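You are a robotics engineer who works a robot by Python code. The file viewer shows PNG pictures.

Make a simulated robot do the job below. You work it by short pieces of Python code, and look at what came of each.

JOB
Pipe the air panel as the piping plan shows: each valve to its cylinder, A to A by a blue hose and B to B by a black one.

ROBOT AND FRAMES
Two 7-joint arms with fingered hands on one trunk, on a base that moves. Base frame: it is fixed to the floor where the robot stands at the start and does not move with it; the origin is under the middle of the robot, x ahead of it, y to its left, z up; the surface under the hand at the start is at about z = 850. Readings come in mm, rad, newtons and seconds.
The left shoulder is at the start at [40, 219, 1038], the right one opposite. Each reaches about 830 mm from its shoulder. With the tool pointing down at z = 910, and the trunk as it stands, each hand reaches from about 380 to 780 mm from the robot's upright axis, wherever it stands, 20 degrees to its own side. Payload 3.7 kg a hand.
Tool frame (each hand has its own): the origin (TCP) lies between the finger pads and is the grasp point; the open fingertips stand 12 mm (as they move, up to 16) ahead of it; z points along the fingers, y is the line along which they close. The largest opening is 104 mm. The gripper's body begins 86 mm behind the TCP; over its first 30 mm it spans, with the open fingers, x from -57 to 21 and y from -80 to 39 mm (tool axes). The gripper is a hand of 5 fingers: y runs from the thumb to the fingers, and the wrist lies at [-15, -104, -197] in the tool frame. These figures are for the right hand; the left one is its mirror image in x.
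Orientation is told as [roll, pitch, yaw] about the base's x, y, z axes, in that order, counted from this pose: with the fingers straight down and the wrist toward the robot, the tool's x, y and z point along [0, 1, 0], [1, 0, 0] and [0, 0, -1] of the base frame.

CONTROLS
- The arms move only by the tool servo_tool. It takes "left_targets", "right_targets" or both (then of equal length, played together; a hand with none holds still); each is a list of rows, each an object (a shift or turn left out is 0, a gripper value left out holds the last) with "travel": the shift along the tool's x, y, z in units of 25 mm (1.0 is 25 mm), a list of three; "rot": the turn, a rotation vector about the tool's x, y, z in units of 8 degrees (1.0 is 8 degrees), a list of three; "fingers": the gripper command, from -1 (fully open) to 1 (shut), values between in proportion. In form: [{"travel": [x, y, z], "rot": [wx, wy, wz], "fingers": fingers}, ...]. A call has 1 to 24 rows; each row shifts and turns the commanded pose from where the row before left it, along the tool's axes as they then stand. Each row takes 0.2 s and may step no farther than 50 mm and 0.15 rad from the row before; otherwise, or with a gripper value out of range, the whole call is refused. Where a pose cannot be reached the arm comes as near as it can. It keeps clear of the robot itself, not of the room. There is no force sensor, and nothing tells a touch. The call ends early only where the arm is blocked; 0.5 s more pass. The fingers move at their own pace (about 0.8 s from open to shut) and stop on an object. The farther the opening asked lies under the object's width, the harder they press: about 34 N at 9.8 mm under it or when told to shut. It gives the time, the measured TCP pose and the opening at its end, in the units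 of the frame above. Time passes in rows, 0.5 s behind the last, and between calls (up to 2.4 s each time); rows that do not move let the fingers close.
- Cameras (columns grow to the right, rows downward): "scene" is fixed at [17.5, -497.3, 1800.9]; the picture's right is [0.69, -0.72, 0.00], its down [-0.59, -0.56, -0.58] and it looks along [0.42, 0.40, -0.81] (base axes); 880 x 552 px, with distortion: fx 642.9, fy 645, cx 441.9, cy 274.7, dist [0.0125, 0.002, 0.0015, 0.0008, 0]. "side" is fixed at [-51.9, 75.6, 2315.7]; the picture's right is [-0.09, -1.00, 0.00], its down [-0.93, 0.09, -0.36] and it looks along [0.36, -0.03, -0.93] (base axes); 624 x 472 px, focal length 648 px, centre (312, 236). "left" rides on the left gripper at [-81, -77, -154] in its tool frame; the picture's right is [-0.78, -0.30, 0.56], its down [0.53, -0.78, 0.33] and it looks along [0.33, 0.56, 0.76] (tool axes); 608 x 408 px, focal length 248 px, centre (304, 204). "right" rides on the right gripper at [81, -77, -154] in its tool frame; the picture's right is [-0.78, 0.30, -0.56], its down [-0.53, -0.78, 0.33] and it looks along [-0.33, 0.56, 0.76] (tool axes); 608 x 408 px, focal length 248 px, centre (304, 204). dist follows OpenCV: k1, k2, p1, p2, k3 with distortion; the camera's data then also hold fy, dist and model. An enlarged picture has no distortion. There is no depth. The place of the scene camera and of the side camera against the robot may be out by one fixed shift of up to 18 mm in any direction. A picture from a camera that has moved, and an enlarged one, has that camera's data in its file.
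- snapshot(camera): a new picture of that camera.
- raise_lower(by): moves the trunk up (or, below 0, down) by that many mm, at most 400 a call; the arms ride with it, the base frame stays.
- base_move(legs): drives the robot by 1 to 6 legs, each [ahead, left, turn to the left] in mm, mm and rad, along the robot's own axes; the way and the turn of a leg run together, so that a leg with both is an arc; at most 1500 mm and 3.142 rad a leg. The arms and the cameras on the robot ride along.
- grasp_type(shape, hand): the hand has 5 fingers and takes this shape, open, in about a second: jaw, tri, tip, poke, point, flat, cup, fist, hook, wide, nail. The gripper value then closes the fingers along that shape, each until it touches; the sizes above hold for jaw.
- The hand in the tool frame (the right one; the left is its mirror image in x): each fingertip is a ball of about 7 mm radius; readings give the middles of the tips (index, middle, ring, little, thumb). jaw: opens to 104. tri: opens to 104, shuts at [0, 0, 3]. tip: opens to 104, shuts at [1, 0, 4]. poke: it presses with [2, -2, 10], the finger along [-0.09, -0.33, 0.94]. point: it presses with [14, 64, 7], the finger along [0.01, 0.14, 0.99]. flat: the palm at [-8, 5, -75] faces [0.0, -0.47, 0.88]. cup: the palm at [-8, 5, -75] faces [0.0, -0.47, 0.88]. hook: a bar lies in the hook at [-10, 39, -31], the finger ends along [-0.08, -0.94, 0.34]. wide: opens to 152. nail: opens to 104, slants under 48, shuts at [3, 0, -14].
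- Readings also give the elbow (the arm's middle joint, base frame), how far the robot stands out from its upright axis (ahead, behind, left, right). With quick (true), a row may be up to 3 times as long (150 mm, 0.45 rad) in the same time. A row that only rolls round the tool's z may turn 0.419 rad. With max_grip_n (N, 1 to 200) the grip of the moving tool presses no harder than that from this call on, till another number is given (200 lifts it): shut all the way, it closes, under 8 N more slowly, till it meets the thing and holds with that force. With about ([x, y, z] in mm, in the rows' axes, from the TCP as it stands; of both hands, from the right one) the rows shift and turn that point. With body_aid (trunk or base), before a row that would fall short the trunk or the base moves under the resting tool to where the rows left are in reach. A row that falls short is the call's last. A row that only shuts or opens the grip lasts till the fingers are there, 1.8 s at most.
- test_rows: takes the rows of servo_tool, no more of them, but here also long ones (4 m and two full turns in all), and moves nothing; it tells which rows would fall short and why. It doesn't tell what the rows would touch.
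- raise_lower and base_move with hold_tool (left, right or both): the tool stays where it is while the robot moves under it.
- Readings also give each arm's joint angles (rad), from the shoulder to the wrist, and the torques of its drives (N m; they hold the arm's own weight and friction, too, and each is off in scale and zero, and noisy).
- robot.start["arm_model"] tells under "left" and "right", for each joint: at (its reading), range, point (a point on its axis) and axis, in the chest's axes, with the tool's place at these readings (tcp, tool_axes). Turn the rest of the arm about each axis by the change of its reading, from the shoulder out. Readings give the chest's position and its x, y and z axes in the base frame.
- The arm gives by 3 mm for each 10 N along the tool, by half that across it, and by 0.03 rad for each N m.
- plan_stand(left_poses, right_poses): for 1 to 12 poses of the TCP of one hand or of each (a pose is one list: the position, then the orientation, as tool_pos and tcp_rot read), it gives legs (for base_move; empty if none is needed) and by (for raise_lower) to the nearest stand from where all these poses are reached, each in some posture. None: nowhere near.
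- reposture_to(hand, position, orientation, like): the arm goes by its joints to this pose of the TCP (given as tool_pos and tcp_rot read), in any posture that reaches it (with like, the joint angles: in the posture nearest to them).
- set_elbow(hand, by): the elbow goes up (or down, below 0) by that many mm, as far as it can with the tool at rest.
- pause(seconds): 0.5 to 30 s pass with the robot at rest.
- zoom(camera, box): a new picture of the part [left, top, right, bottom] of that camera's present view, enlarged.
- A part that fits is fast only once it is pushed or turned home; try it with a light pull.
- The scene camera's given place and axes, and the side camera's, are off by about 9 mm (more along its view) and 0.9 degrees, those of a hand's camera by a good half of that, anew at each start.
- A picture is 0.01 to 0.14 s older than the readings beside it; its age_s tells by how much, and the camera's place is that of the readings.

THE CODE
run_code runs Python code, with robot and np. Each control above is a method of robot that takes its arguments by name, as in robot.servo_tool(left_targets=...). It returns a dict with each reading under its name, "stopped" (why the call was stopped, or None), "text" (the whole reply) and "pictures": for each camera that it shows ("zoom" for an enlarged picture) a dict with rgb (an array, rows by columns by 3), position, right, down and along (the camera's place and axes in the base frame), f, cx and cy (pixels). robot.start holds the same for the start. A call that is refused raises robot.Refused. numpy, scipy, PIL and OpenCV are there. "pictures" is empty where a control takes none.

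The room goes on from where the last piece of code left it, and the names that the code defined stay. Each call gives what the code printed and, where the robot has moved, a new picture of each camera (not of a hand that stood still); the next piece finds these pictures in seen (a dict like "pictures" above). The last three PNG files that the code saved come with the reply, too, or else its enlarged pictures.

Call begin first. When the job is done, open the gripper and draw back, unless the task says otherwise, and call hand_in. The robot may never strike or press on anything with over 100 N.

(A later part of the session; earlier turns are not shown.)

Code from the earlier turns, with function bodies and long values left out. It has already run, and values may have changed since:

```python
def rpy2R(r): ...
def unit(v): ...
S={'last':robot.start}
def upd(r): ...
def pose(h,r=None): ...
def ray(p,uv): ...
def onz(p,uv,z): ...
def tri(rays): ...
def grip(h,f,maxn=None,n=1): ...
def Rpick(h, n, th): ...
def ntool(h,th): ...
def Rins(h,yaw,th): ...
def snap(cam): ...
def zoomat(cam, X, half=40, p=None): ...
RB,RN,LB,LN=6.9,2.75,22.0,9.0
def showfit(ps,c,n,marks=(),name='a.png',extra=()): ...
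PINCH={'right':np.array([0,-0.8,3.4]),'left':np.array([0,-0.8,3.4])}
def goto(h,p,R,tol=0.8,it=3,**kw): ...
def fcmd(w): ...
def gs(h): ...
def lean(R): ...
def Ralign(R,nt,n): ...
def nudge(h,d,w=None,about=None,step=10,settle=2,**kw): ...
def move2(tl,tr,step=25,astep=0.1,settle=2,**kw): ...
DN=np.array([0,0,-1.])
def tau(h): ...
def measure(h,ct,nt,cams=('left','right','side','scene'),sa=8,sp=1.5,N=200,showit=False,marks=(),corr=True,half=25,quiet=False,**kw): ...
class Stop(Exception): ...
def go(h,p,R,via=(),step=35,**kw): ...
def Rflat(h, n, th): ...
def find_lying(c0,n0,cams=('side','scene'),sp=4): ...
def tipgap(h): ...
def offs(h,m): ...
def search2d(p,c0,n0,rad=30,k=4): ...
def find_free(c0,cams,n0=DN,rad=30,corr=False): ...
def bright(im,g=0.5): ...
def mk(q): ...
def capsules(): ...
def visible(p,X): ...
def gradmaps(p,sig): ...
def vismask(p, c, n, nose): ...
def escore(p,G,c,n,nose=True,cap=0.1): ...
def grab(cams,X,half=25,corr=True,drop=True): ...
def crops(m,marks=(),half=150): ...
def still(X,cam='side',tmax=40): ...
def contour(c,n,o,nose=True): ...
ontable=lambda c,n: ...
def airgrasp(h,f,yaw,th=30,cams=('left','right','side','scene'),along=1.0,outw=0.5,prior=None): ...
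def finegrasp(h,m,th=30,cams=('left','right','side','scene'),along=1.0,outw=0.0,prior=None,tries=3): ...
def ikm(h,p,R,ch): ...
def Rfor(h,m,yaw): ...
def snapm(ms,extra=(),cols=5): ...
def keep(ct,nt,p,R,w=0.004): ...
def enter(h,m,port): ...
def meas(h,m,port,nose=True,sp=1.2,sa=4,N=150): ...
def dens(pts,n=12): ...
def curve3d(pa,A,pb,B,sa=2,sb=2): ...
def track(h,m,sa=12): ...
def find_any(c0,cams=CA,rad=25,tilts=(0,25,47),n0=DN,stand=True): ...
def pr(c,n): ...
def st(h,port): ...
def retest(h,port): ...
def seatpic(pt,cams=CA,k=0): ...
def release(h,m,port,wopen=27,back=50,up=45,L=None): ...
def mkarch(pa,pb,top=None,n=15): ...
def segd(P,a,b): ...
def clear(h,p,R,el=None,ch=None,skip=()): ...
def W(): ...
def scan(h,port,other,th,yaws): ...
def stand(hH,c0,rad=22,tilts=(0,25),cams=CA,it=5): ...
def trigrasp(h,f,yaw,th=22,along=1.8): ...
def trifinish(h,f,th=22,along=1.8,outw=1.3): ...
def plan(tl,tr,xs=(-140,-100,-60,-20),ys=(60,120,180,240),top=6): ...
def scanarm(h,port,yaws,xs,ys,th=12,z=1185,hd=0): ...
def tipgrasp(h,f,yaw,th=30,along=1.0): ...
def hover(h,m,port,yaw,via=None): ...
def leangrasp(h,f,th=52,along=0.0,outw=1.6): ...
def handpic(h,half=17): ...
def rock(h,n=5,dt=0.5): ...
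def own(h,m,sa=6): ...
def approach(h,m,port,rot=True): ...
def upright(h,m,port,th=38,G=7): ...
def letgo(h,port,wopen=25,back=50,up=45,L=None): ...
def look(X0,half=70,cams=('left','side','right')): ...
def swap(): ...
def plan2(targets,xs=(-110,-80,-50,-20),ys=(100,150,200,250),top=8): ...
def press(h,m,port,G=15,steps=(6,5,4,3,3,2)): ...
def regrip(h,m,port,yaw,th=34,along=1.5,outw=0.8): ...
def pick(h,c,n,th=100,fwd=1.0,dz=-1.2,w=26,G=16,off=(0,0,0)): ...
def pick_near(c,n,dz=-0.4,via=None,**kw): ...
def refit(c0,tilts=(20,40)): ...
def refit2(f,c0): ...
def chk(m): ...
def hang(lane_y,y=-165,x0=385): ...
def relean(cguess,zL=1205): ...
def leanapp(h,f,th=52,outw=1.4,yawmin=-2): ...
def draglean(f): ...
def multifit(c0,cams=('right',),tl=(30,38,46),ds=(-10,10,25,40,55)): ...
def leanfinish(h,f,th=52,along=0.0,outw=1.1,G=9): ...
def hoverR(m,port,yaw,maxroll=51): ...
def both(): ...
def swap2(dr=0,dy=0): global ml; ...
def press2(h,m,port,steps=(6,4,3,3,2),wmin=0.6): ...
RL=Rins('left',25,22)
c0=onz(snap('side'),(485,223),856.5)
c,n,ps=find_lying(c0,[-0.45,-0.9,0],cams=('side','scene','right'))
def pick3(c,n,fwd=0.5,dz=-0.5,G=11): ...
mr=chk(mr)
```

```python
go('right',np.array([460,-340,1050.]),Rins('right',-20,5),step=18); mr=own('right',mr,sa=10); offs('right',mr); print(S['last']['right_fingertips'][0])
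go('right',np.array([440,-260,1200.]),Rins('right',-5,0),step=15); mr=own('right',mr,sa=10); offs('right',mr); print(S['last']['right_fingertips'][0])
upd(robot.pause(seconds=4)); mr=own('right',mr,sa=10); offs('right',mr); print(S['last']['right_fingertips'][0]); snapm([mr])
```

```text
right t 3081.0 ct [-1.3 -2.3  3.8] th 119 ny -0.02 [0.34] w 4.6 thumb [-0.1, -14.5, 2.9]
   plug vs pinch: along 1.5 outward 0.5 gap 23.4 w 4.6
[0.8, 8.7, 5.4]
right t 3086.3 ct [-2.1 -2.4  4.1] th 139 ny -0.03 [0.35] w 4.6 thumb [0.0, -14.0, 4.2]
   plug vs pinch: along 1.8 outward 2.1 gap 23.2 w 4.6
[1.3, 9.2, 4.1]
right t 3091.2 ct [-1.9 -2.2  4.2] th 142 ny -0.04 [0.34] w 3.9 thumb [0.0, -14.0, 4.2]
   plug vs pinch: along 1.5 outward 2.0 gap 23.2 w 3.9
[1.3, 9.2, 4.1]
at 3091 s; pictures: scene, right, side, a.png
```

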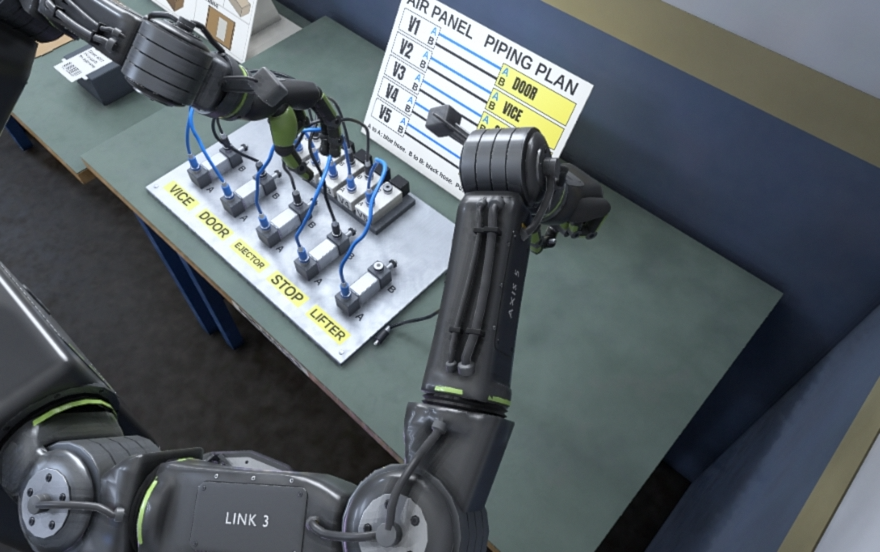

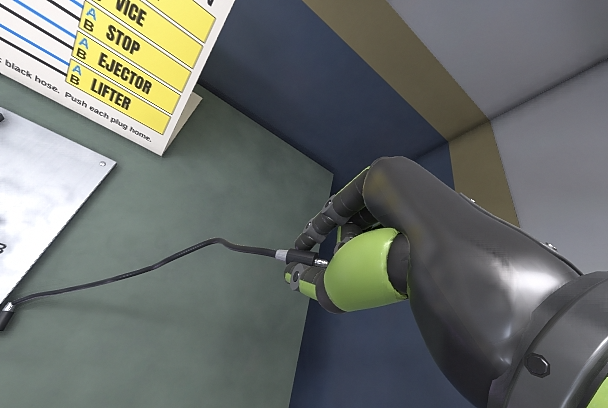

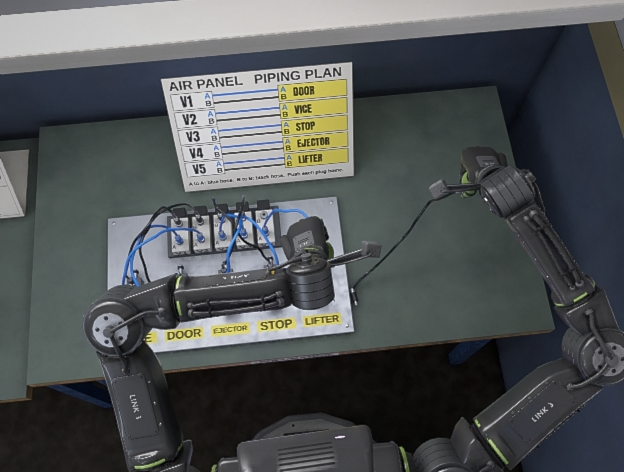

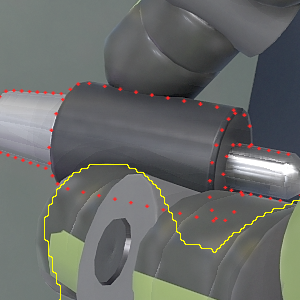

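```python
grip('right',1,maxn=8.5,n=2); mr=own('right',mr,sa=10); offs('right',mr)
go('right',np.array([425,-200,1290.]),rpy2R([-0.05,0,0]),step=12,astep=0.05)
go('right',np.array([425,-190,1335.]),rpy2R([-0.05,0,0]),step=7,astep=0.05); mr=own('right',mr,sa=10); offs('right',mr); print(S['last']['right_fingertips'][0]); snapm([mr])
```

```text
right t 3092.1 ct [-2.3 -2.1  4.3] th 142 ny -0.07 [0.35] w 6.0 thumb [0.0, -14.0, 4.2]
   plug vs pinch: along 1.7 outward 2.4 gap 23.2 w 6.0
right t 3097.3 ct [-2.  -2.4  3.9] th 146 ny -0.07 [0.36] w 6.3 thumb [0.6, -13.9, 3.0]
   plug vs pinch: along 1.4 outward 2.6 gap 23.1 w 6.3
[1.3, 9.2, 4.1]
at 3098 s; pictures: scene, right, side, a.png
```

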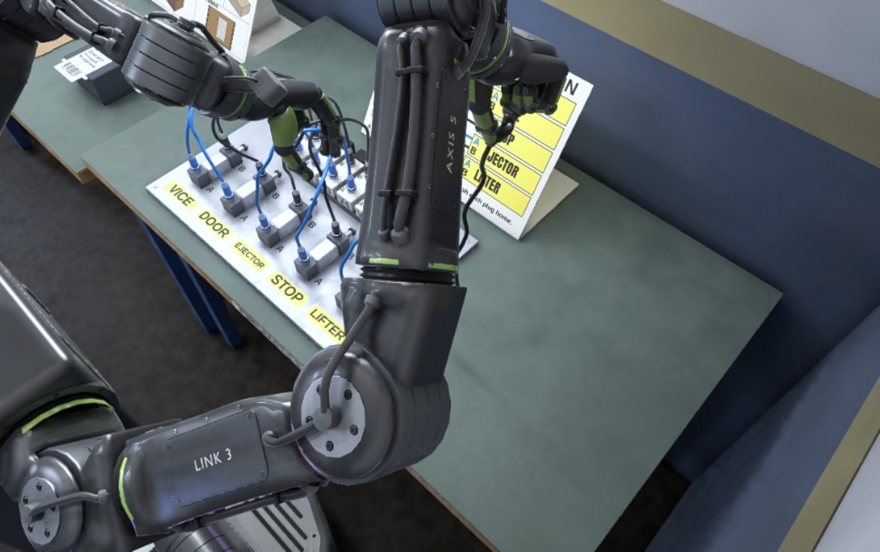

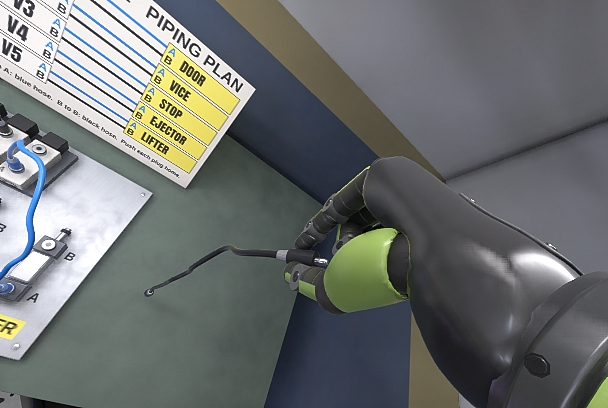

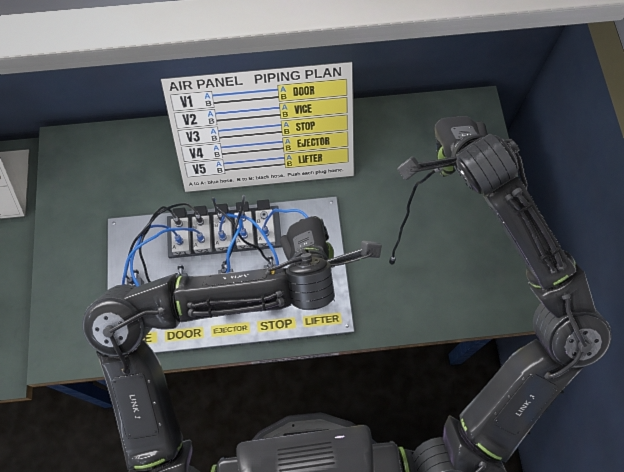

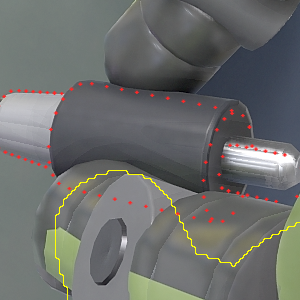

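```python
go('right',np.array([430,-190,1322.]),rpy2R([-0.05,0,0]),step=5,astep=0.05)
go('left',np.array([372,-100,935.]),RL,via=[(np.array([340,-65,1195.]),RL),(np.array([345,-98,1120.]),RL),(np.array([355,-100,985.]),RL)],step=32); W()
mr=own('right',mr,sa=8); offs('right',mr)
```

```text
w 30.6 6.1
right t 3106.1 ct [-2.3 -1.2  3.7] th 156 ny 0.00 [0.35] w 6.1 thumb [-0.2, -14.3, 2.9]
   plug vs pinch: along 1.0 outward 2.5 gap 23.8 w 6.1
at 3106 s; pictures: scene, right, left, side, 6512_zoom.png
```

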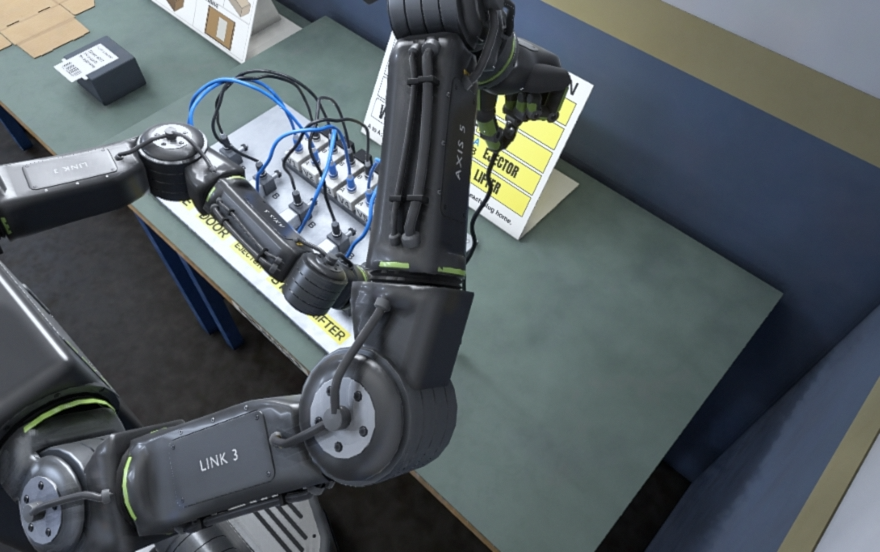

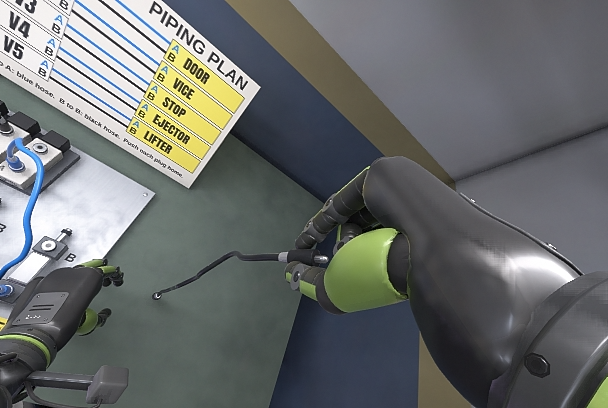

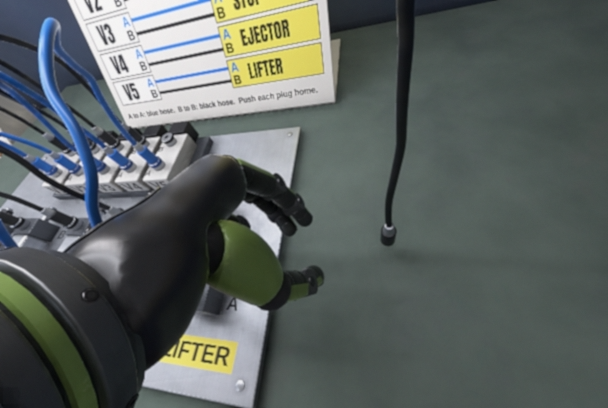

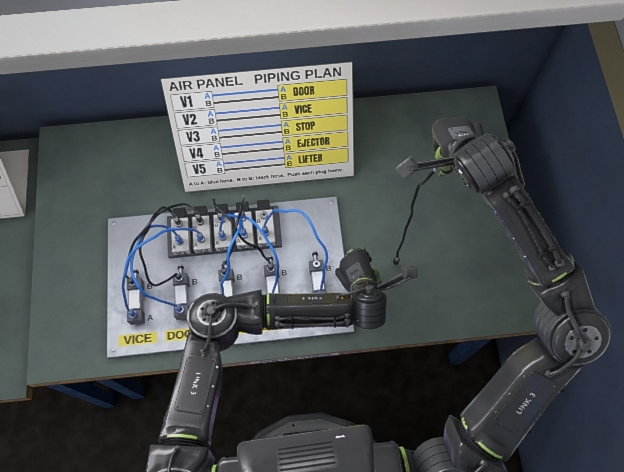

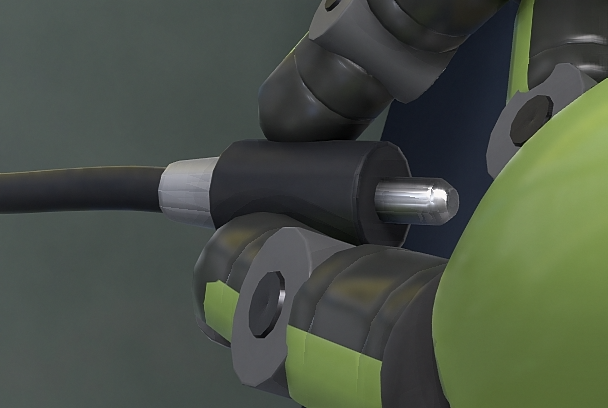

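```python
pl=snap('left'); psd=snap('side')
X,e=tri([ray(pl,(388,235)),ray(psd,(396,262))]); print(X,e)
nudge('right',np.array([8,15,0.]),step=2); upd(robot.pause(seconds=1))
f=find_any(X+[8,15,0],cams=('left','right','side'),rad=16,tilts=(0,),stand=False); zn=(f['c']+f['n']*(LB/2+LN))[2]
nudge('right',np.array([0,0,-(zn-852.0)]),step=2); upd(robot.pause(seconds=1))
f=find_any(f['c']+[0,0,-(zn-852.0)],cams=('left','right','side'),rad=12,tilts=(0,20),stand=False); snapm([f]); W(); print(pose('right')[0])
```

```text
[ 399.35  -159.111  899.65 ] [1.47, 1.47]
free plug [ 409.2 -151.9  890.1] [-0.031 -0.012 -0.999] 0.43 tilt 2 nose z 870.1
free plug [ 411.6 -146.9  872.5] [-0.023 -0.018 -1.   ] 0.35 tilt 2 nose z 852.5
w 30.6 6.5
[ 438.  -173.4 1303.7]
at 3114 s; pictures: scene, right, side, a.png
```

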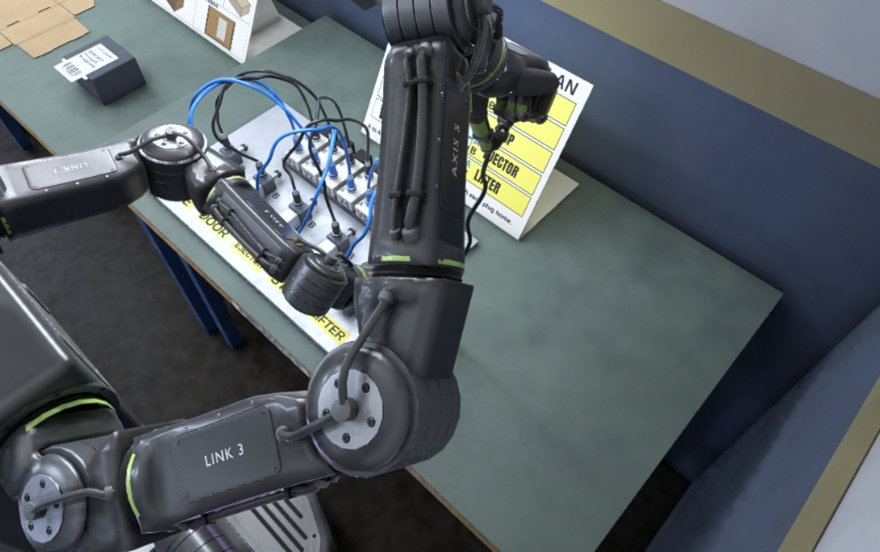

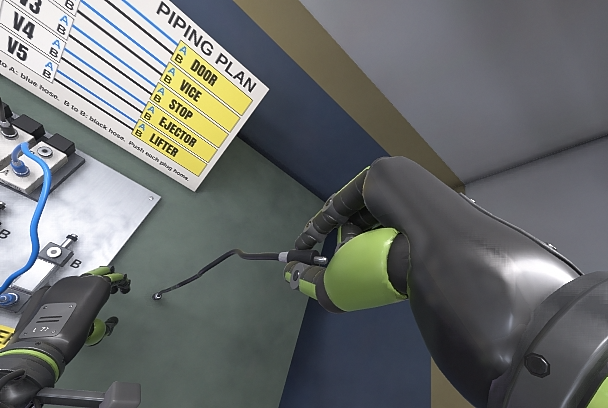

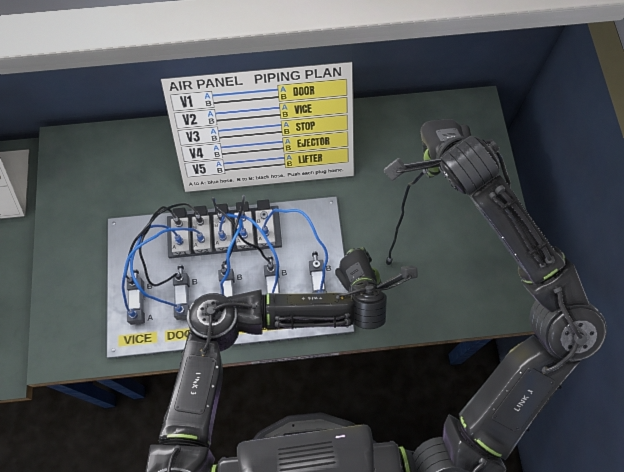

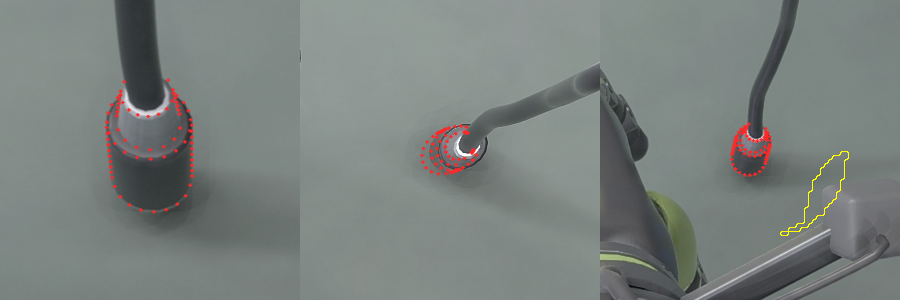

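```python
for k in range(3):
    nudge('right',np.array([0,0,-1.8]),step=2); upd(robot.pause(seconds=1))
    f0=f; f=find_any(f['c'],cams=('left','right','side'),rad=12,tilts=(0,20),stand=False)
    if f['tilt']>4 or np.linalg.norm(f['c'][:2]-f0['c'][:2])<0.8: break
snapm([f]); W(); print(pose('right')[0])
```

```text
free plug [ 408.9 -146.2  870.3] [ 0.064 -0.047 -0.997] 0.31 tilt 5 nose z 850.4
w 30.6 5.6
[ 438.1 -174.9 1303. ]
at 3116 s; pictures: scene, side, a.png
```

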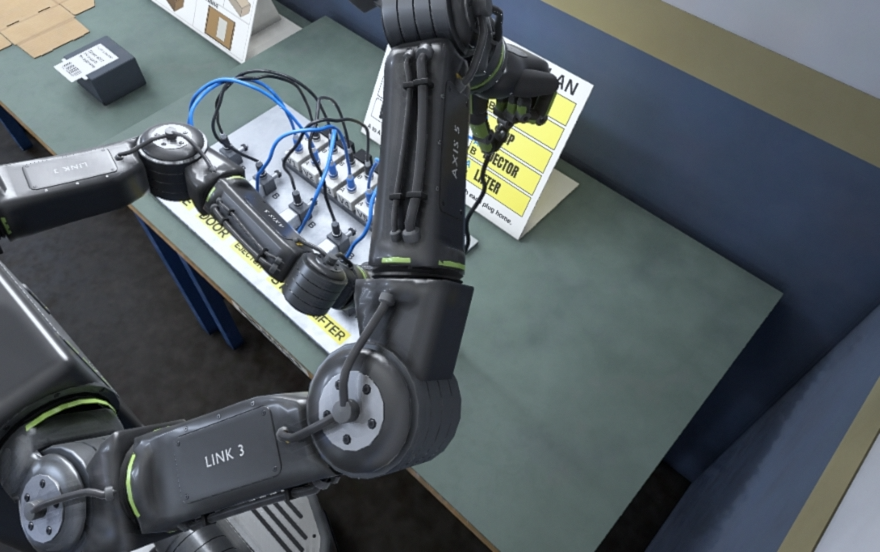

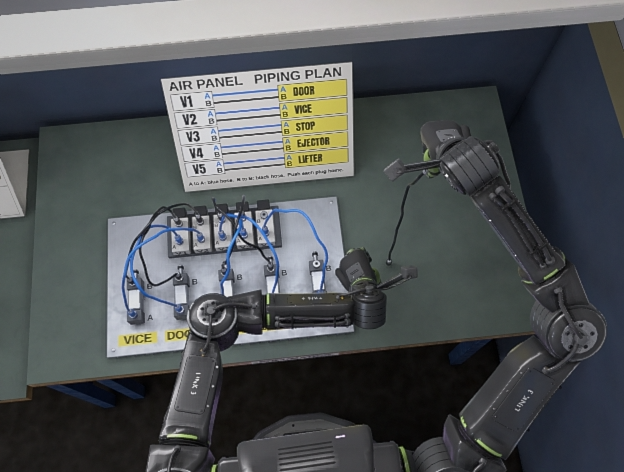

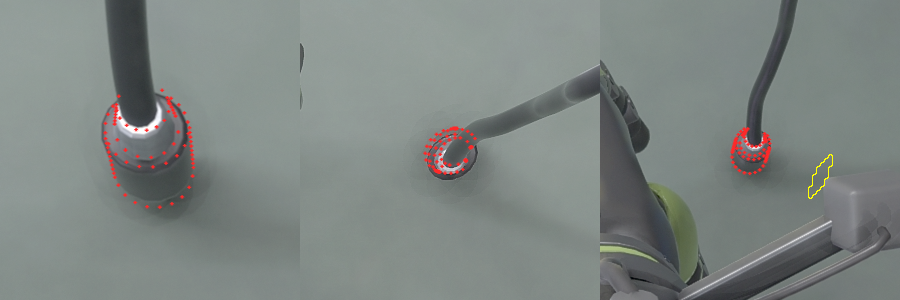

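```python
pr=lambda c,n:3*ontable(c,n)
p,R=pose('left'); m=measure('left',R.T@(f['c']-p),R.T@f['n'],cams=('left',),corr=False,sp=2,sa=8,N=500,prior=pr)
def trigrasp2(h,f,yaw,th=20,along=1.0,outw=-0.3):
    nt=ntool(h,th); out=unit(np.cross([0,1,0],nt))*(1 if h=='right' else -1)
    R=Ralign(Rins(h,yaw,th),nt,unit(3*f['n']+DN)); tg=np.array([0,0.5,3.5])+along*nt+outw*out
    pp=f['c']-R@tg; go(h,pp,R,via=[(pp+lean(R)*20+[0,0,8],R)],step=12)
    return trifinish(h,f,th,along,outw)
ml=trigrasp2('left',m,yaw=25); snapm([ml],S['pre']); W()
```

```text
t 3116.1 c [ 409.9 -146.   869.7] n [ 0.128 -0.045 -0.991] s [0.38] np [0] ct [-34.   10.8  83.3] th 16.4 ny 0.10
t 3118.3 c [ 407.3 -146.1  869.4] n [ 0.096 -0.09  -0.991] s [0.35] np [0] ct [-0.4 -1.   3. ] th 17.3 ny -0.02
t 3119.1 c [ 407.4 -147.4  869.6] n [ 0.023 -0.179 -0.984] s [0.34] np [0] ct [ 0.7 -1.5  4.2] th 14.3 ny -0.13
target [0.6 0.5 4.3]
t 3123.0 c [ 409.8 -145.8  869.2] n [ 0.114 -0.204 -0.972] s [0.37] np [0] ct [1.2 1.3 4.6] th 10.8 ny -0.06
[[-9.3, 8.2, 3.9], [7.9, 9.4, 3.8], [-0.1, -11.2, 3.0]] 4.9
w 4.9 6.0
at 3123 s; pictures: scene, left, side, a.png
```

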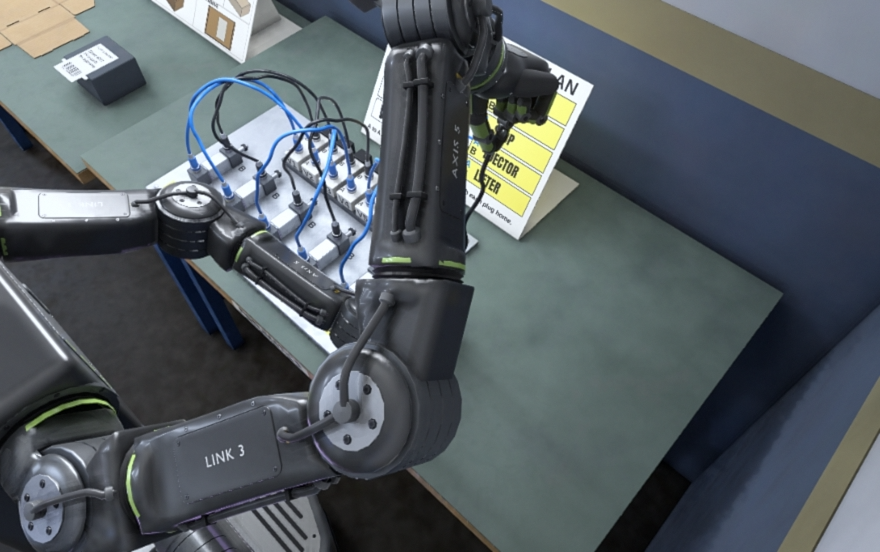

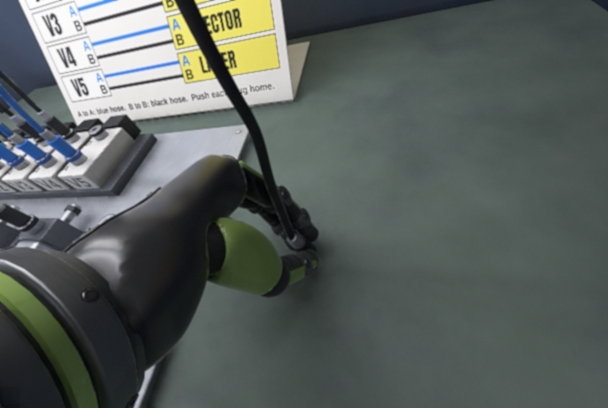

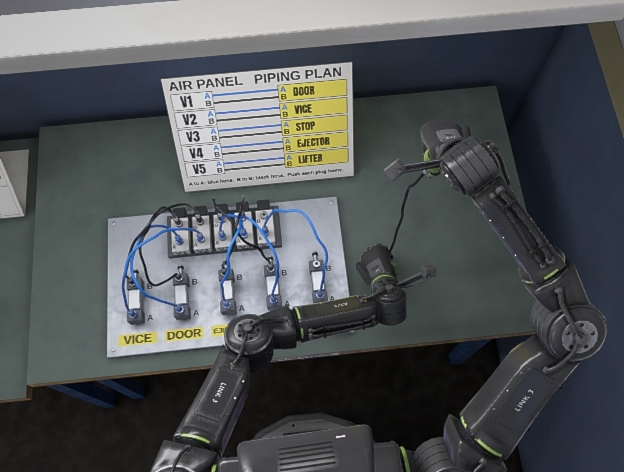

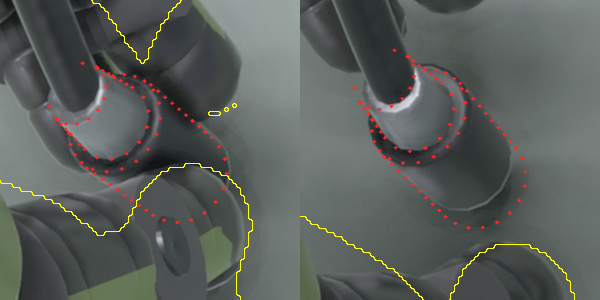

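```python
def step2(tl,tr,step=18):
    global ml,mr
    move2((np.array(tl[0],float),Rins('left',*tl[1])),(np.array(tr[0],float),Rins('right',*tr[1])),step=step)
    ml=own('left',ml); mr=own('right',mr,sa=12); offs('right',mr); print('elbowR',S['last']['right_elbow'])
nudge('left',np.array([0,0,25.]),step=8); ml=own('left',ml)
step2(((420,-110,945),(10,20)),((435,-245,1270),(0,20)))
step2(((400,-50,1035),(-10,15)),((425,-295,1185),(0,45)))
```

```text
left t 3124.4 ct [1.  2.  4.6] th 5 ny -0.09 [0.36] w 4.5 thumb [-1.0, -10.9, 3.8]
move2 err [-0.4  0.8 -0.2] [ 1.1 -1.8 -0.1]
left t 3126.2 ct [1.4 3.1 4.9] th 2 ny -0.16 [0.34] w 3.1 thumb [-1.0, -9.2, 2.7]
right t 3126.2 ct [-2.6 -0.9  3.3] th 151 ny 0.04 [0.41] w 6.0 thumb [-0.1, -13.4, 2.8]
   plug vs pinch: along 1.6 outward 2.5 gap 23.1 w 6.0
elbowR [91.9, -390.0, 1290.0]
move2 err [ 2.4  0.7 -1.9] [-1.4 -0.8  3.6]
left t 3128.3 ct [1.1 4.  4.5] th 2 ny -0.13 [0.36] w 3.1 thumb [-1.0, -9.2, 2.7]
right t 3128.3 ct [-2.3 -0.5  3.2] th 164 ny -0.22 [0.18] w 7.0 thumb [0.4, -13.7, 3.1]
Traceback (most recent call last):
  File "code361", line 7, in <module>
    step2(((400,-50,1035),(-10,15)),((425,-295,1185),(0,45)))
    ~~~~~^^^^^^^^^^^^^^^^^^^^^^^^^^^^^^^^^^^^^^^^^^^^^^^^^^^^
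  File "code361", line 4, in step2
    ml=own('left',ml); mr=own('right',mr,sa=12); offs('right',mr); print('elbowR',S['last']['right_elbow'])
                          ~~~^^^^^^^^^^^^^^^^^^
  File "code173", line 4, in own
    if m2['each'][0]<0.25 or S['last'][h+'_grip_width']<1.5: snapm([m2]); raise Stop('hold of '+h)
                                                                          ^^^^^^^^^^^^^^^^^^^^^^^^
Stop: hold of right
at 3131 s; pictures: scene, right, left, side, a.png
```

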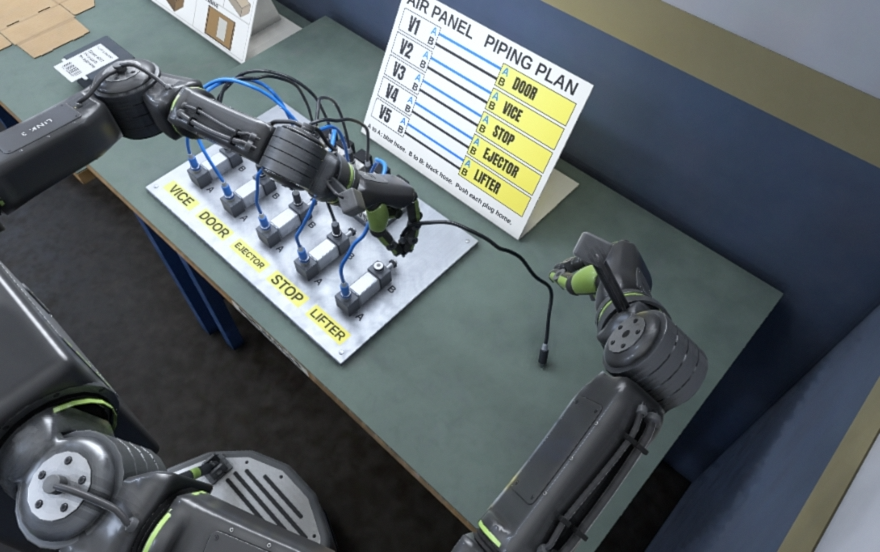

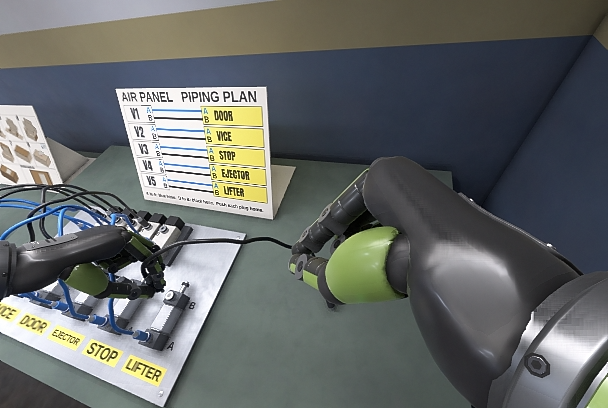

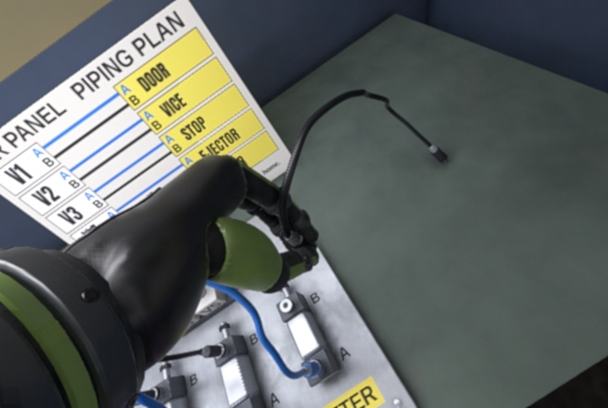

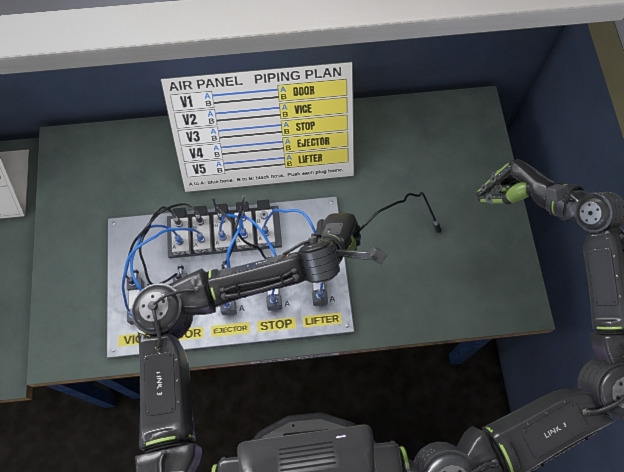

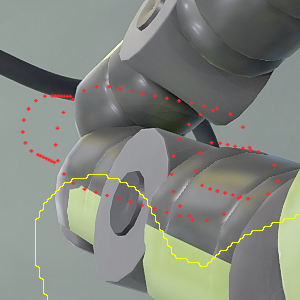

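```python
grip('right',fcmd(30),maxn=10)
ml=own('left',ml); print(S['last']['left_fingertips'][:2],pose('left')[0])
pl=snap('left'); psd=snap('side'); psc=snap('scene')
X,e=tri([ray(pl,(440,155)),ray(psd,(437,227)),ray(psc,(543,356))]); print(X,e)
f=find_any(X,cams=('left','side','scene'),rad=16,tilts=(0,25,47),stand=False); snapm([f,ml])
```

```text
left t 3131.7 ct [1.3 3.8 5.4] th 3 ny -0.15 [0.35] w 3.1 thumb [-1.0, -9.2, 2.7]
[[-8.3, 5.9, 4.2], [10.6, 8.9, 3.7]] [ 397.6  -50.8 1036.7]
[ 486.883 -274.472  864.3  ] [2.16, 2.06, 0.16]
free plug [ 486.9 -275.   864.6] [-0.564 -0.376 -0.735] 0.29 tilt 43 nose z 849.9
at 3132 s; pictures: scene, right, side, a.png
```

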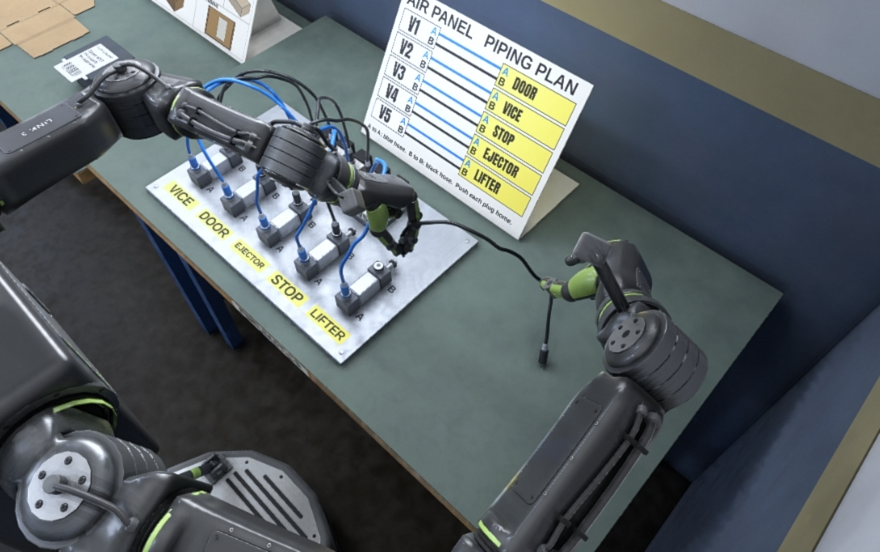

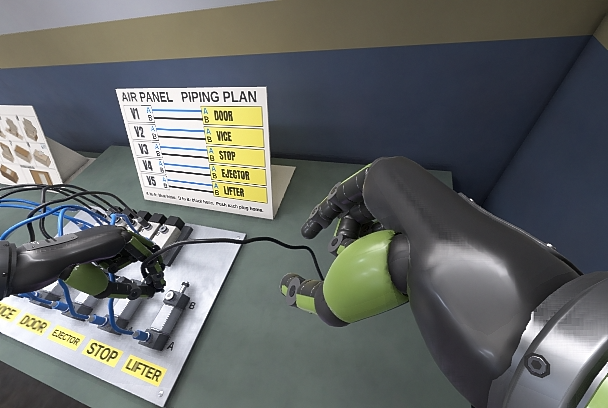

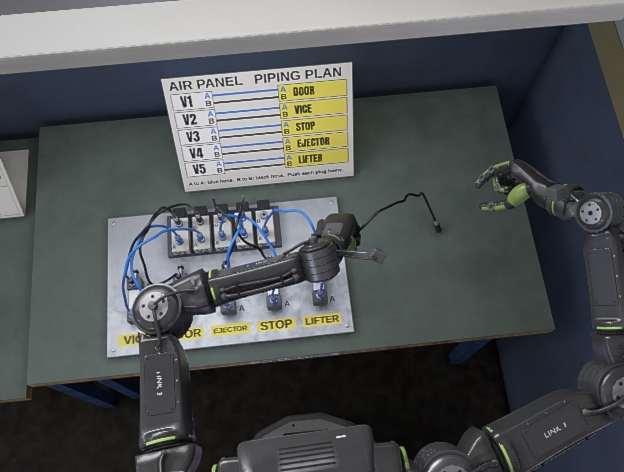

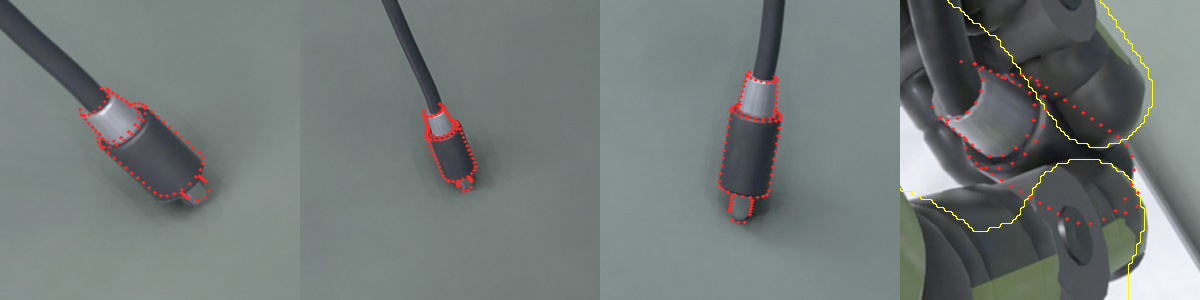

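```python
go('right',np.array([420,-330,965.]),Rins('right',0,25),via=[(np.array([415,-345,1100.]),Rins('right',0,35))],step=25)
go('left',np.array([392,-45,1115.]),Rins('left',-20,5),step=12); ml=own('left',ml)
go('left',np.array([396,-40,1185.]),Rins('left',-25,-3),step=8); ml=own('left',ml); upd(robot.pause(seconds=2))
```

```text
left t 3136.9 ct [1.3 4.1 5. ] th 4 ny -0.14 [0.34] w 2.9 thumb [-1.0, -9.2, 2.7]
left t 3140.8 ct [1.7 3.9 5.6] th 2 ny -0.19 [0.32] w 2.9 thumb [-0.6, -7.6, 3.7]
at 3145 s; pictures: scene, right, left, side, 6569_zoom.png, 6572_zoom.png
```

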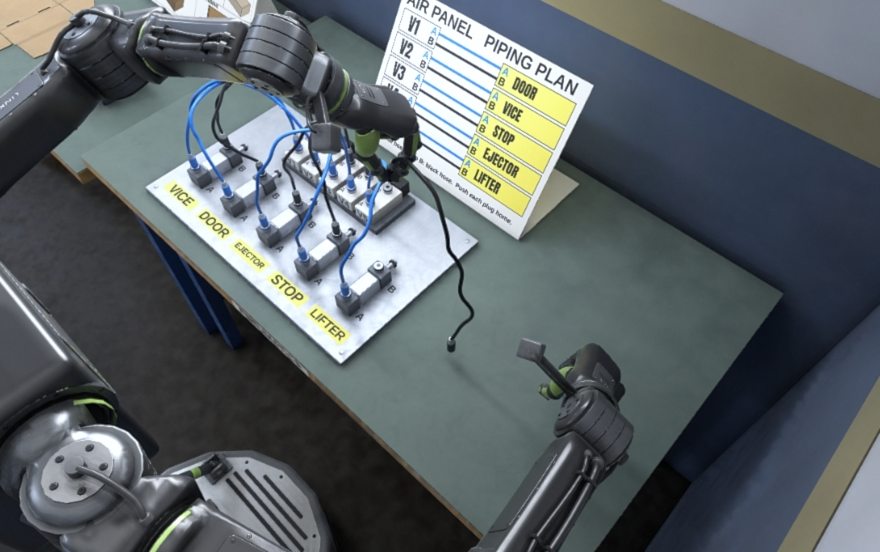

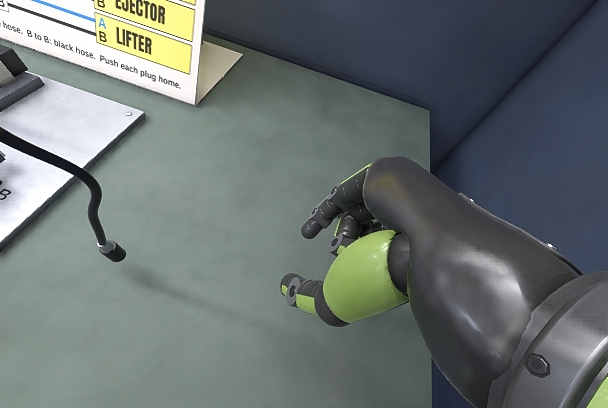

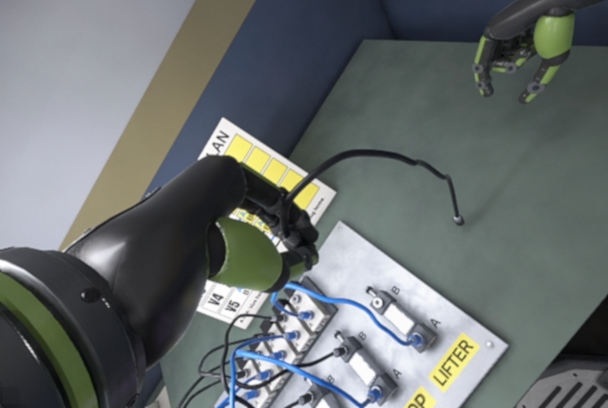

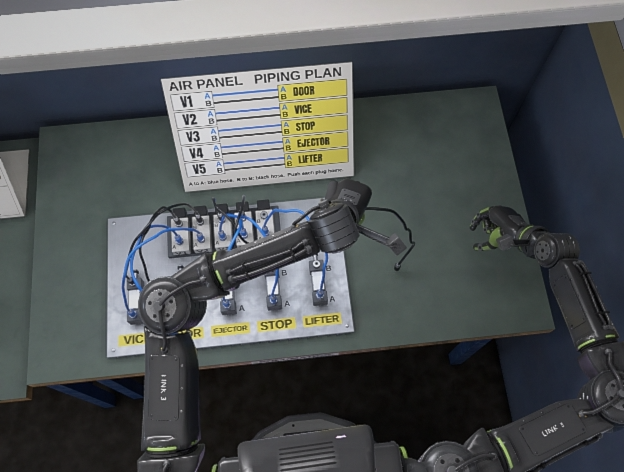

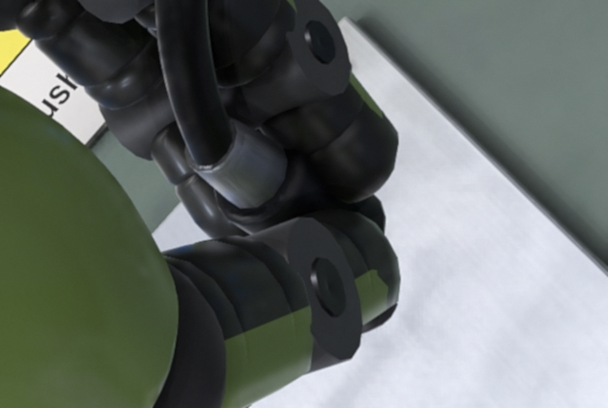

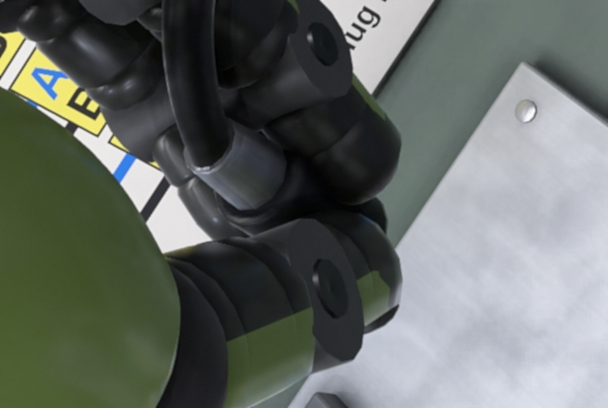

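```python
pl=snap('left'); pr_=snap('right'); psc=snap('scene')
X,e=tri([ray(pl,(459,221)),ray(pr_,(115,253)),ray(psc,(451,346))]); print(X,e)
for uv_l,uv_s in (((447,177),(472,313)),((418,162),(460,290)),((360,152),(447,245))):
    print(tri([ray(pl,uv_l),ray(psc,uv_s)]))
f=find_any(X,rad=16,tilts=(0,),stand=False); snapm([f])
```

```text
[ 389.928 -162.239  883.427] [1.01, 1.09, 0.27]
(array([ 405.812, -187.293,  995.001]), [1.35, 1.35])
(array([ 406.767, -171.289, 1055.619]), [14.29, 14.29])
(array([ 412.87 , -138.744, 1136.344]), [21.65, 21.65])
free plug [ 387.6 -158.6  884.5] [-0.016 -0.005 -1.   ] 0.37 tilt 1 nose z 864.5
at 3150 s; pictures: a.png
```

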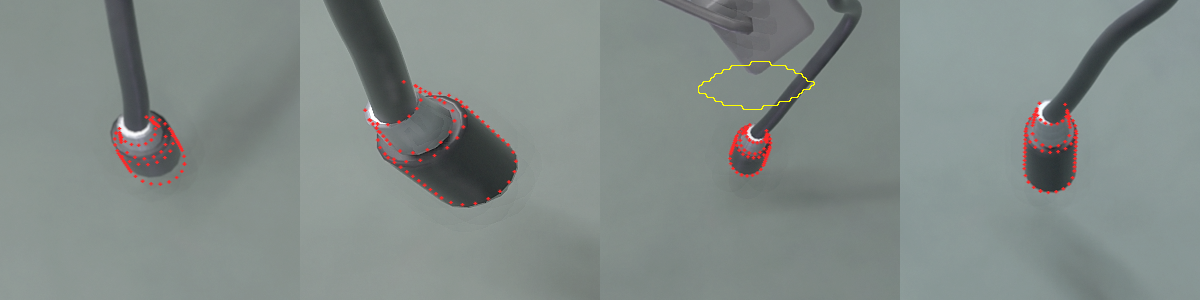

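```python
nudge('left',np.array([20,-12,0.]),step=2.5); nudge('left',np.array([0,0,-8.]),step=2); upd(robot.pause(seconds=3))
f=find_any(f['c']+[20,-12,-8],rad=16,tilts=(0,),stand=False)
f=draglean(f); ml=own('left',ml); snapm([f])
```

```text
free plug [ 404.1 -169.3  874.1] [-0.015  0.011 -1.   ] 0.35 tilt 1 nose z 854.1
free plug [ 400.7 -159.6  869. ] [ 0.134 -0.489 -0.862] 0.26 tilt 30 nose z 851.8
[ 401.124 -159.436  867.726] [ 0.093 -0.48  -0.872] 0.24 tilt 29 dir 11
free plug [ 401.  -159.6  868.7] [ 0.131 -0.484 -0.865] 0.25 tilt 30 nose z 851.4
[ 401.184 -159.444  867.814] [ 0.092 -0.48  -0.873] 0.24 tilt 29 dir 11
[ 412.7  -13.4 1154.5]
left t 3168.5 ct [1.3 4.3 6.2] th 3 ny -0.21 [0.32] w 3.1 thumb [-1.9, -7.3, 2.7]
at 3169 s; pictures: scene, left, side, a.png
```

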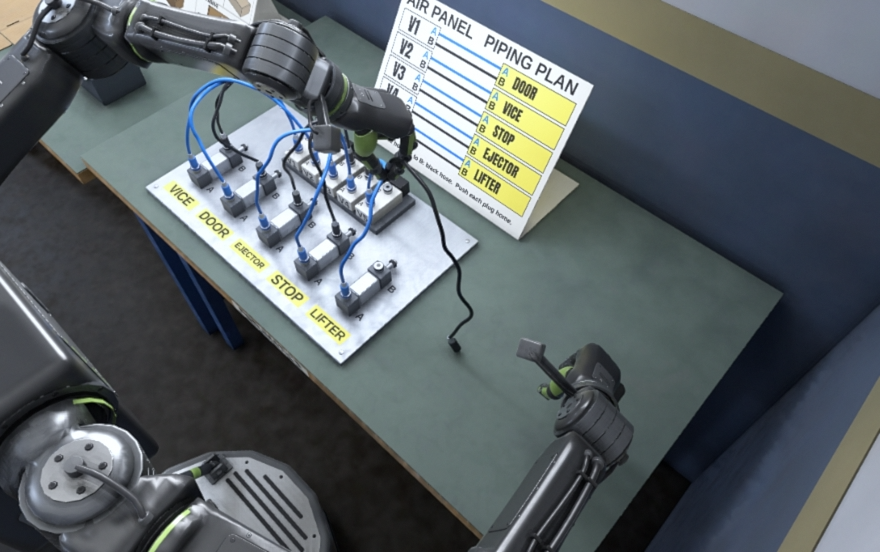

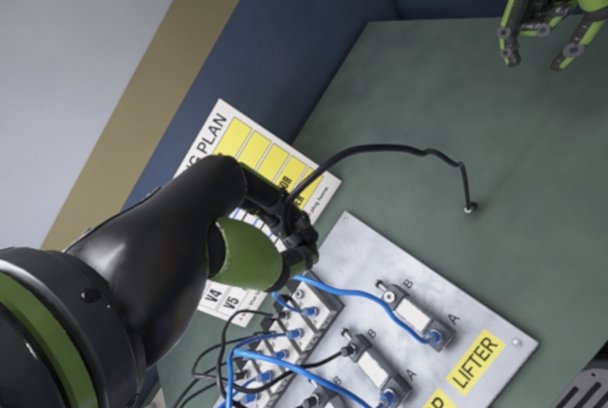

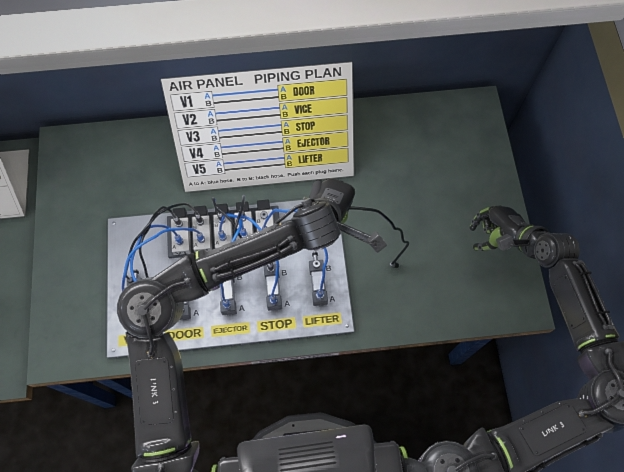

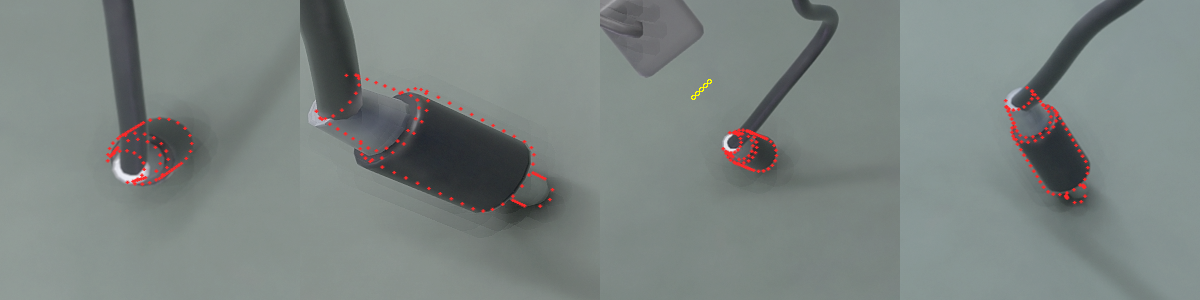

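```python
nudge('left',np.array([0,22,-11.]),step=2.5); upd(robot.pause(seconds=2.5))
f=find_any(f['c']+[0,3,-1],rad=13,tilts=(25,42),stand=False); f=refit2(f,f['c']); ml=own('left',ml)
zs=[zoomat(cn,np.array([410,-145,940.]),90) for cn in ('right','scene')]
```

```text
free plug [ 403.  -153.5  864.9] [ 0.07  -0.758 -0.648] 0.23 tilt 50 nose z 851.9
[ 403.506 -153.355  863.489] [ 0.07  -0.741 -0.668] 0.22 tilt 48 dir 5
left t 3173.5 ct [1.3 4.3 6.6] th 2 ny -0.24 [0.32] w 3.1 thumb [-1.9, -7.3, 2.7]
at 3174 s; pictures: scene, left, side, 6610_zoom.png, 6612_zoom.png, 6614_zoom.png
```

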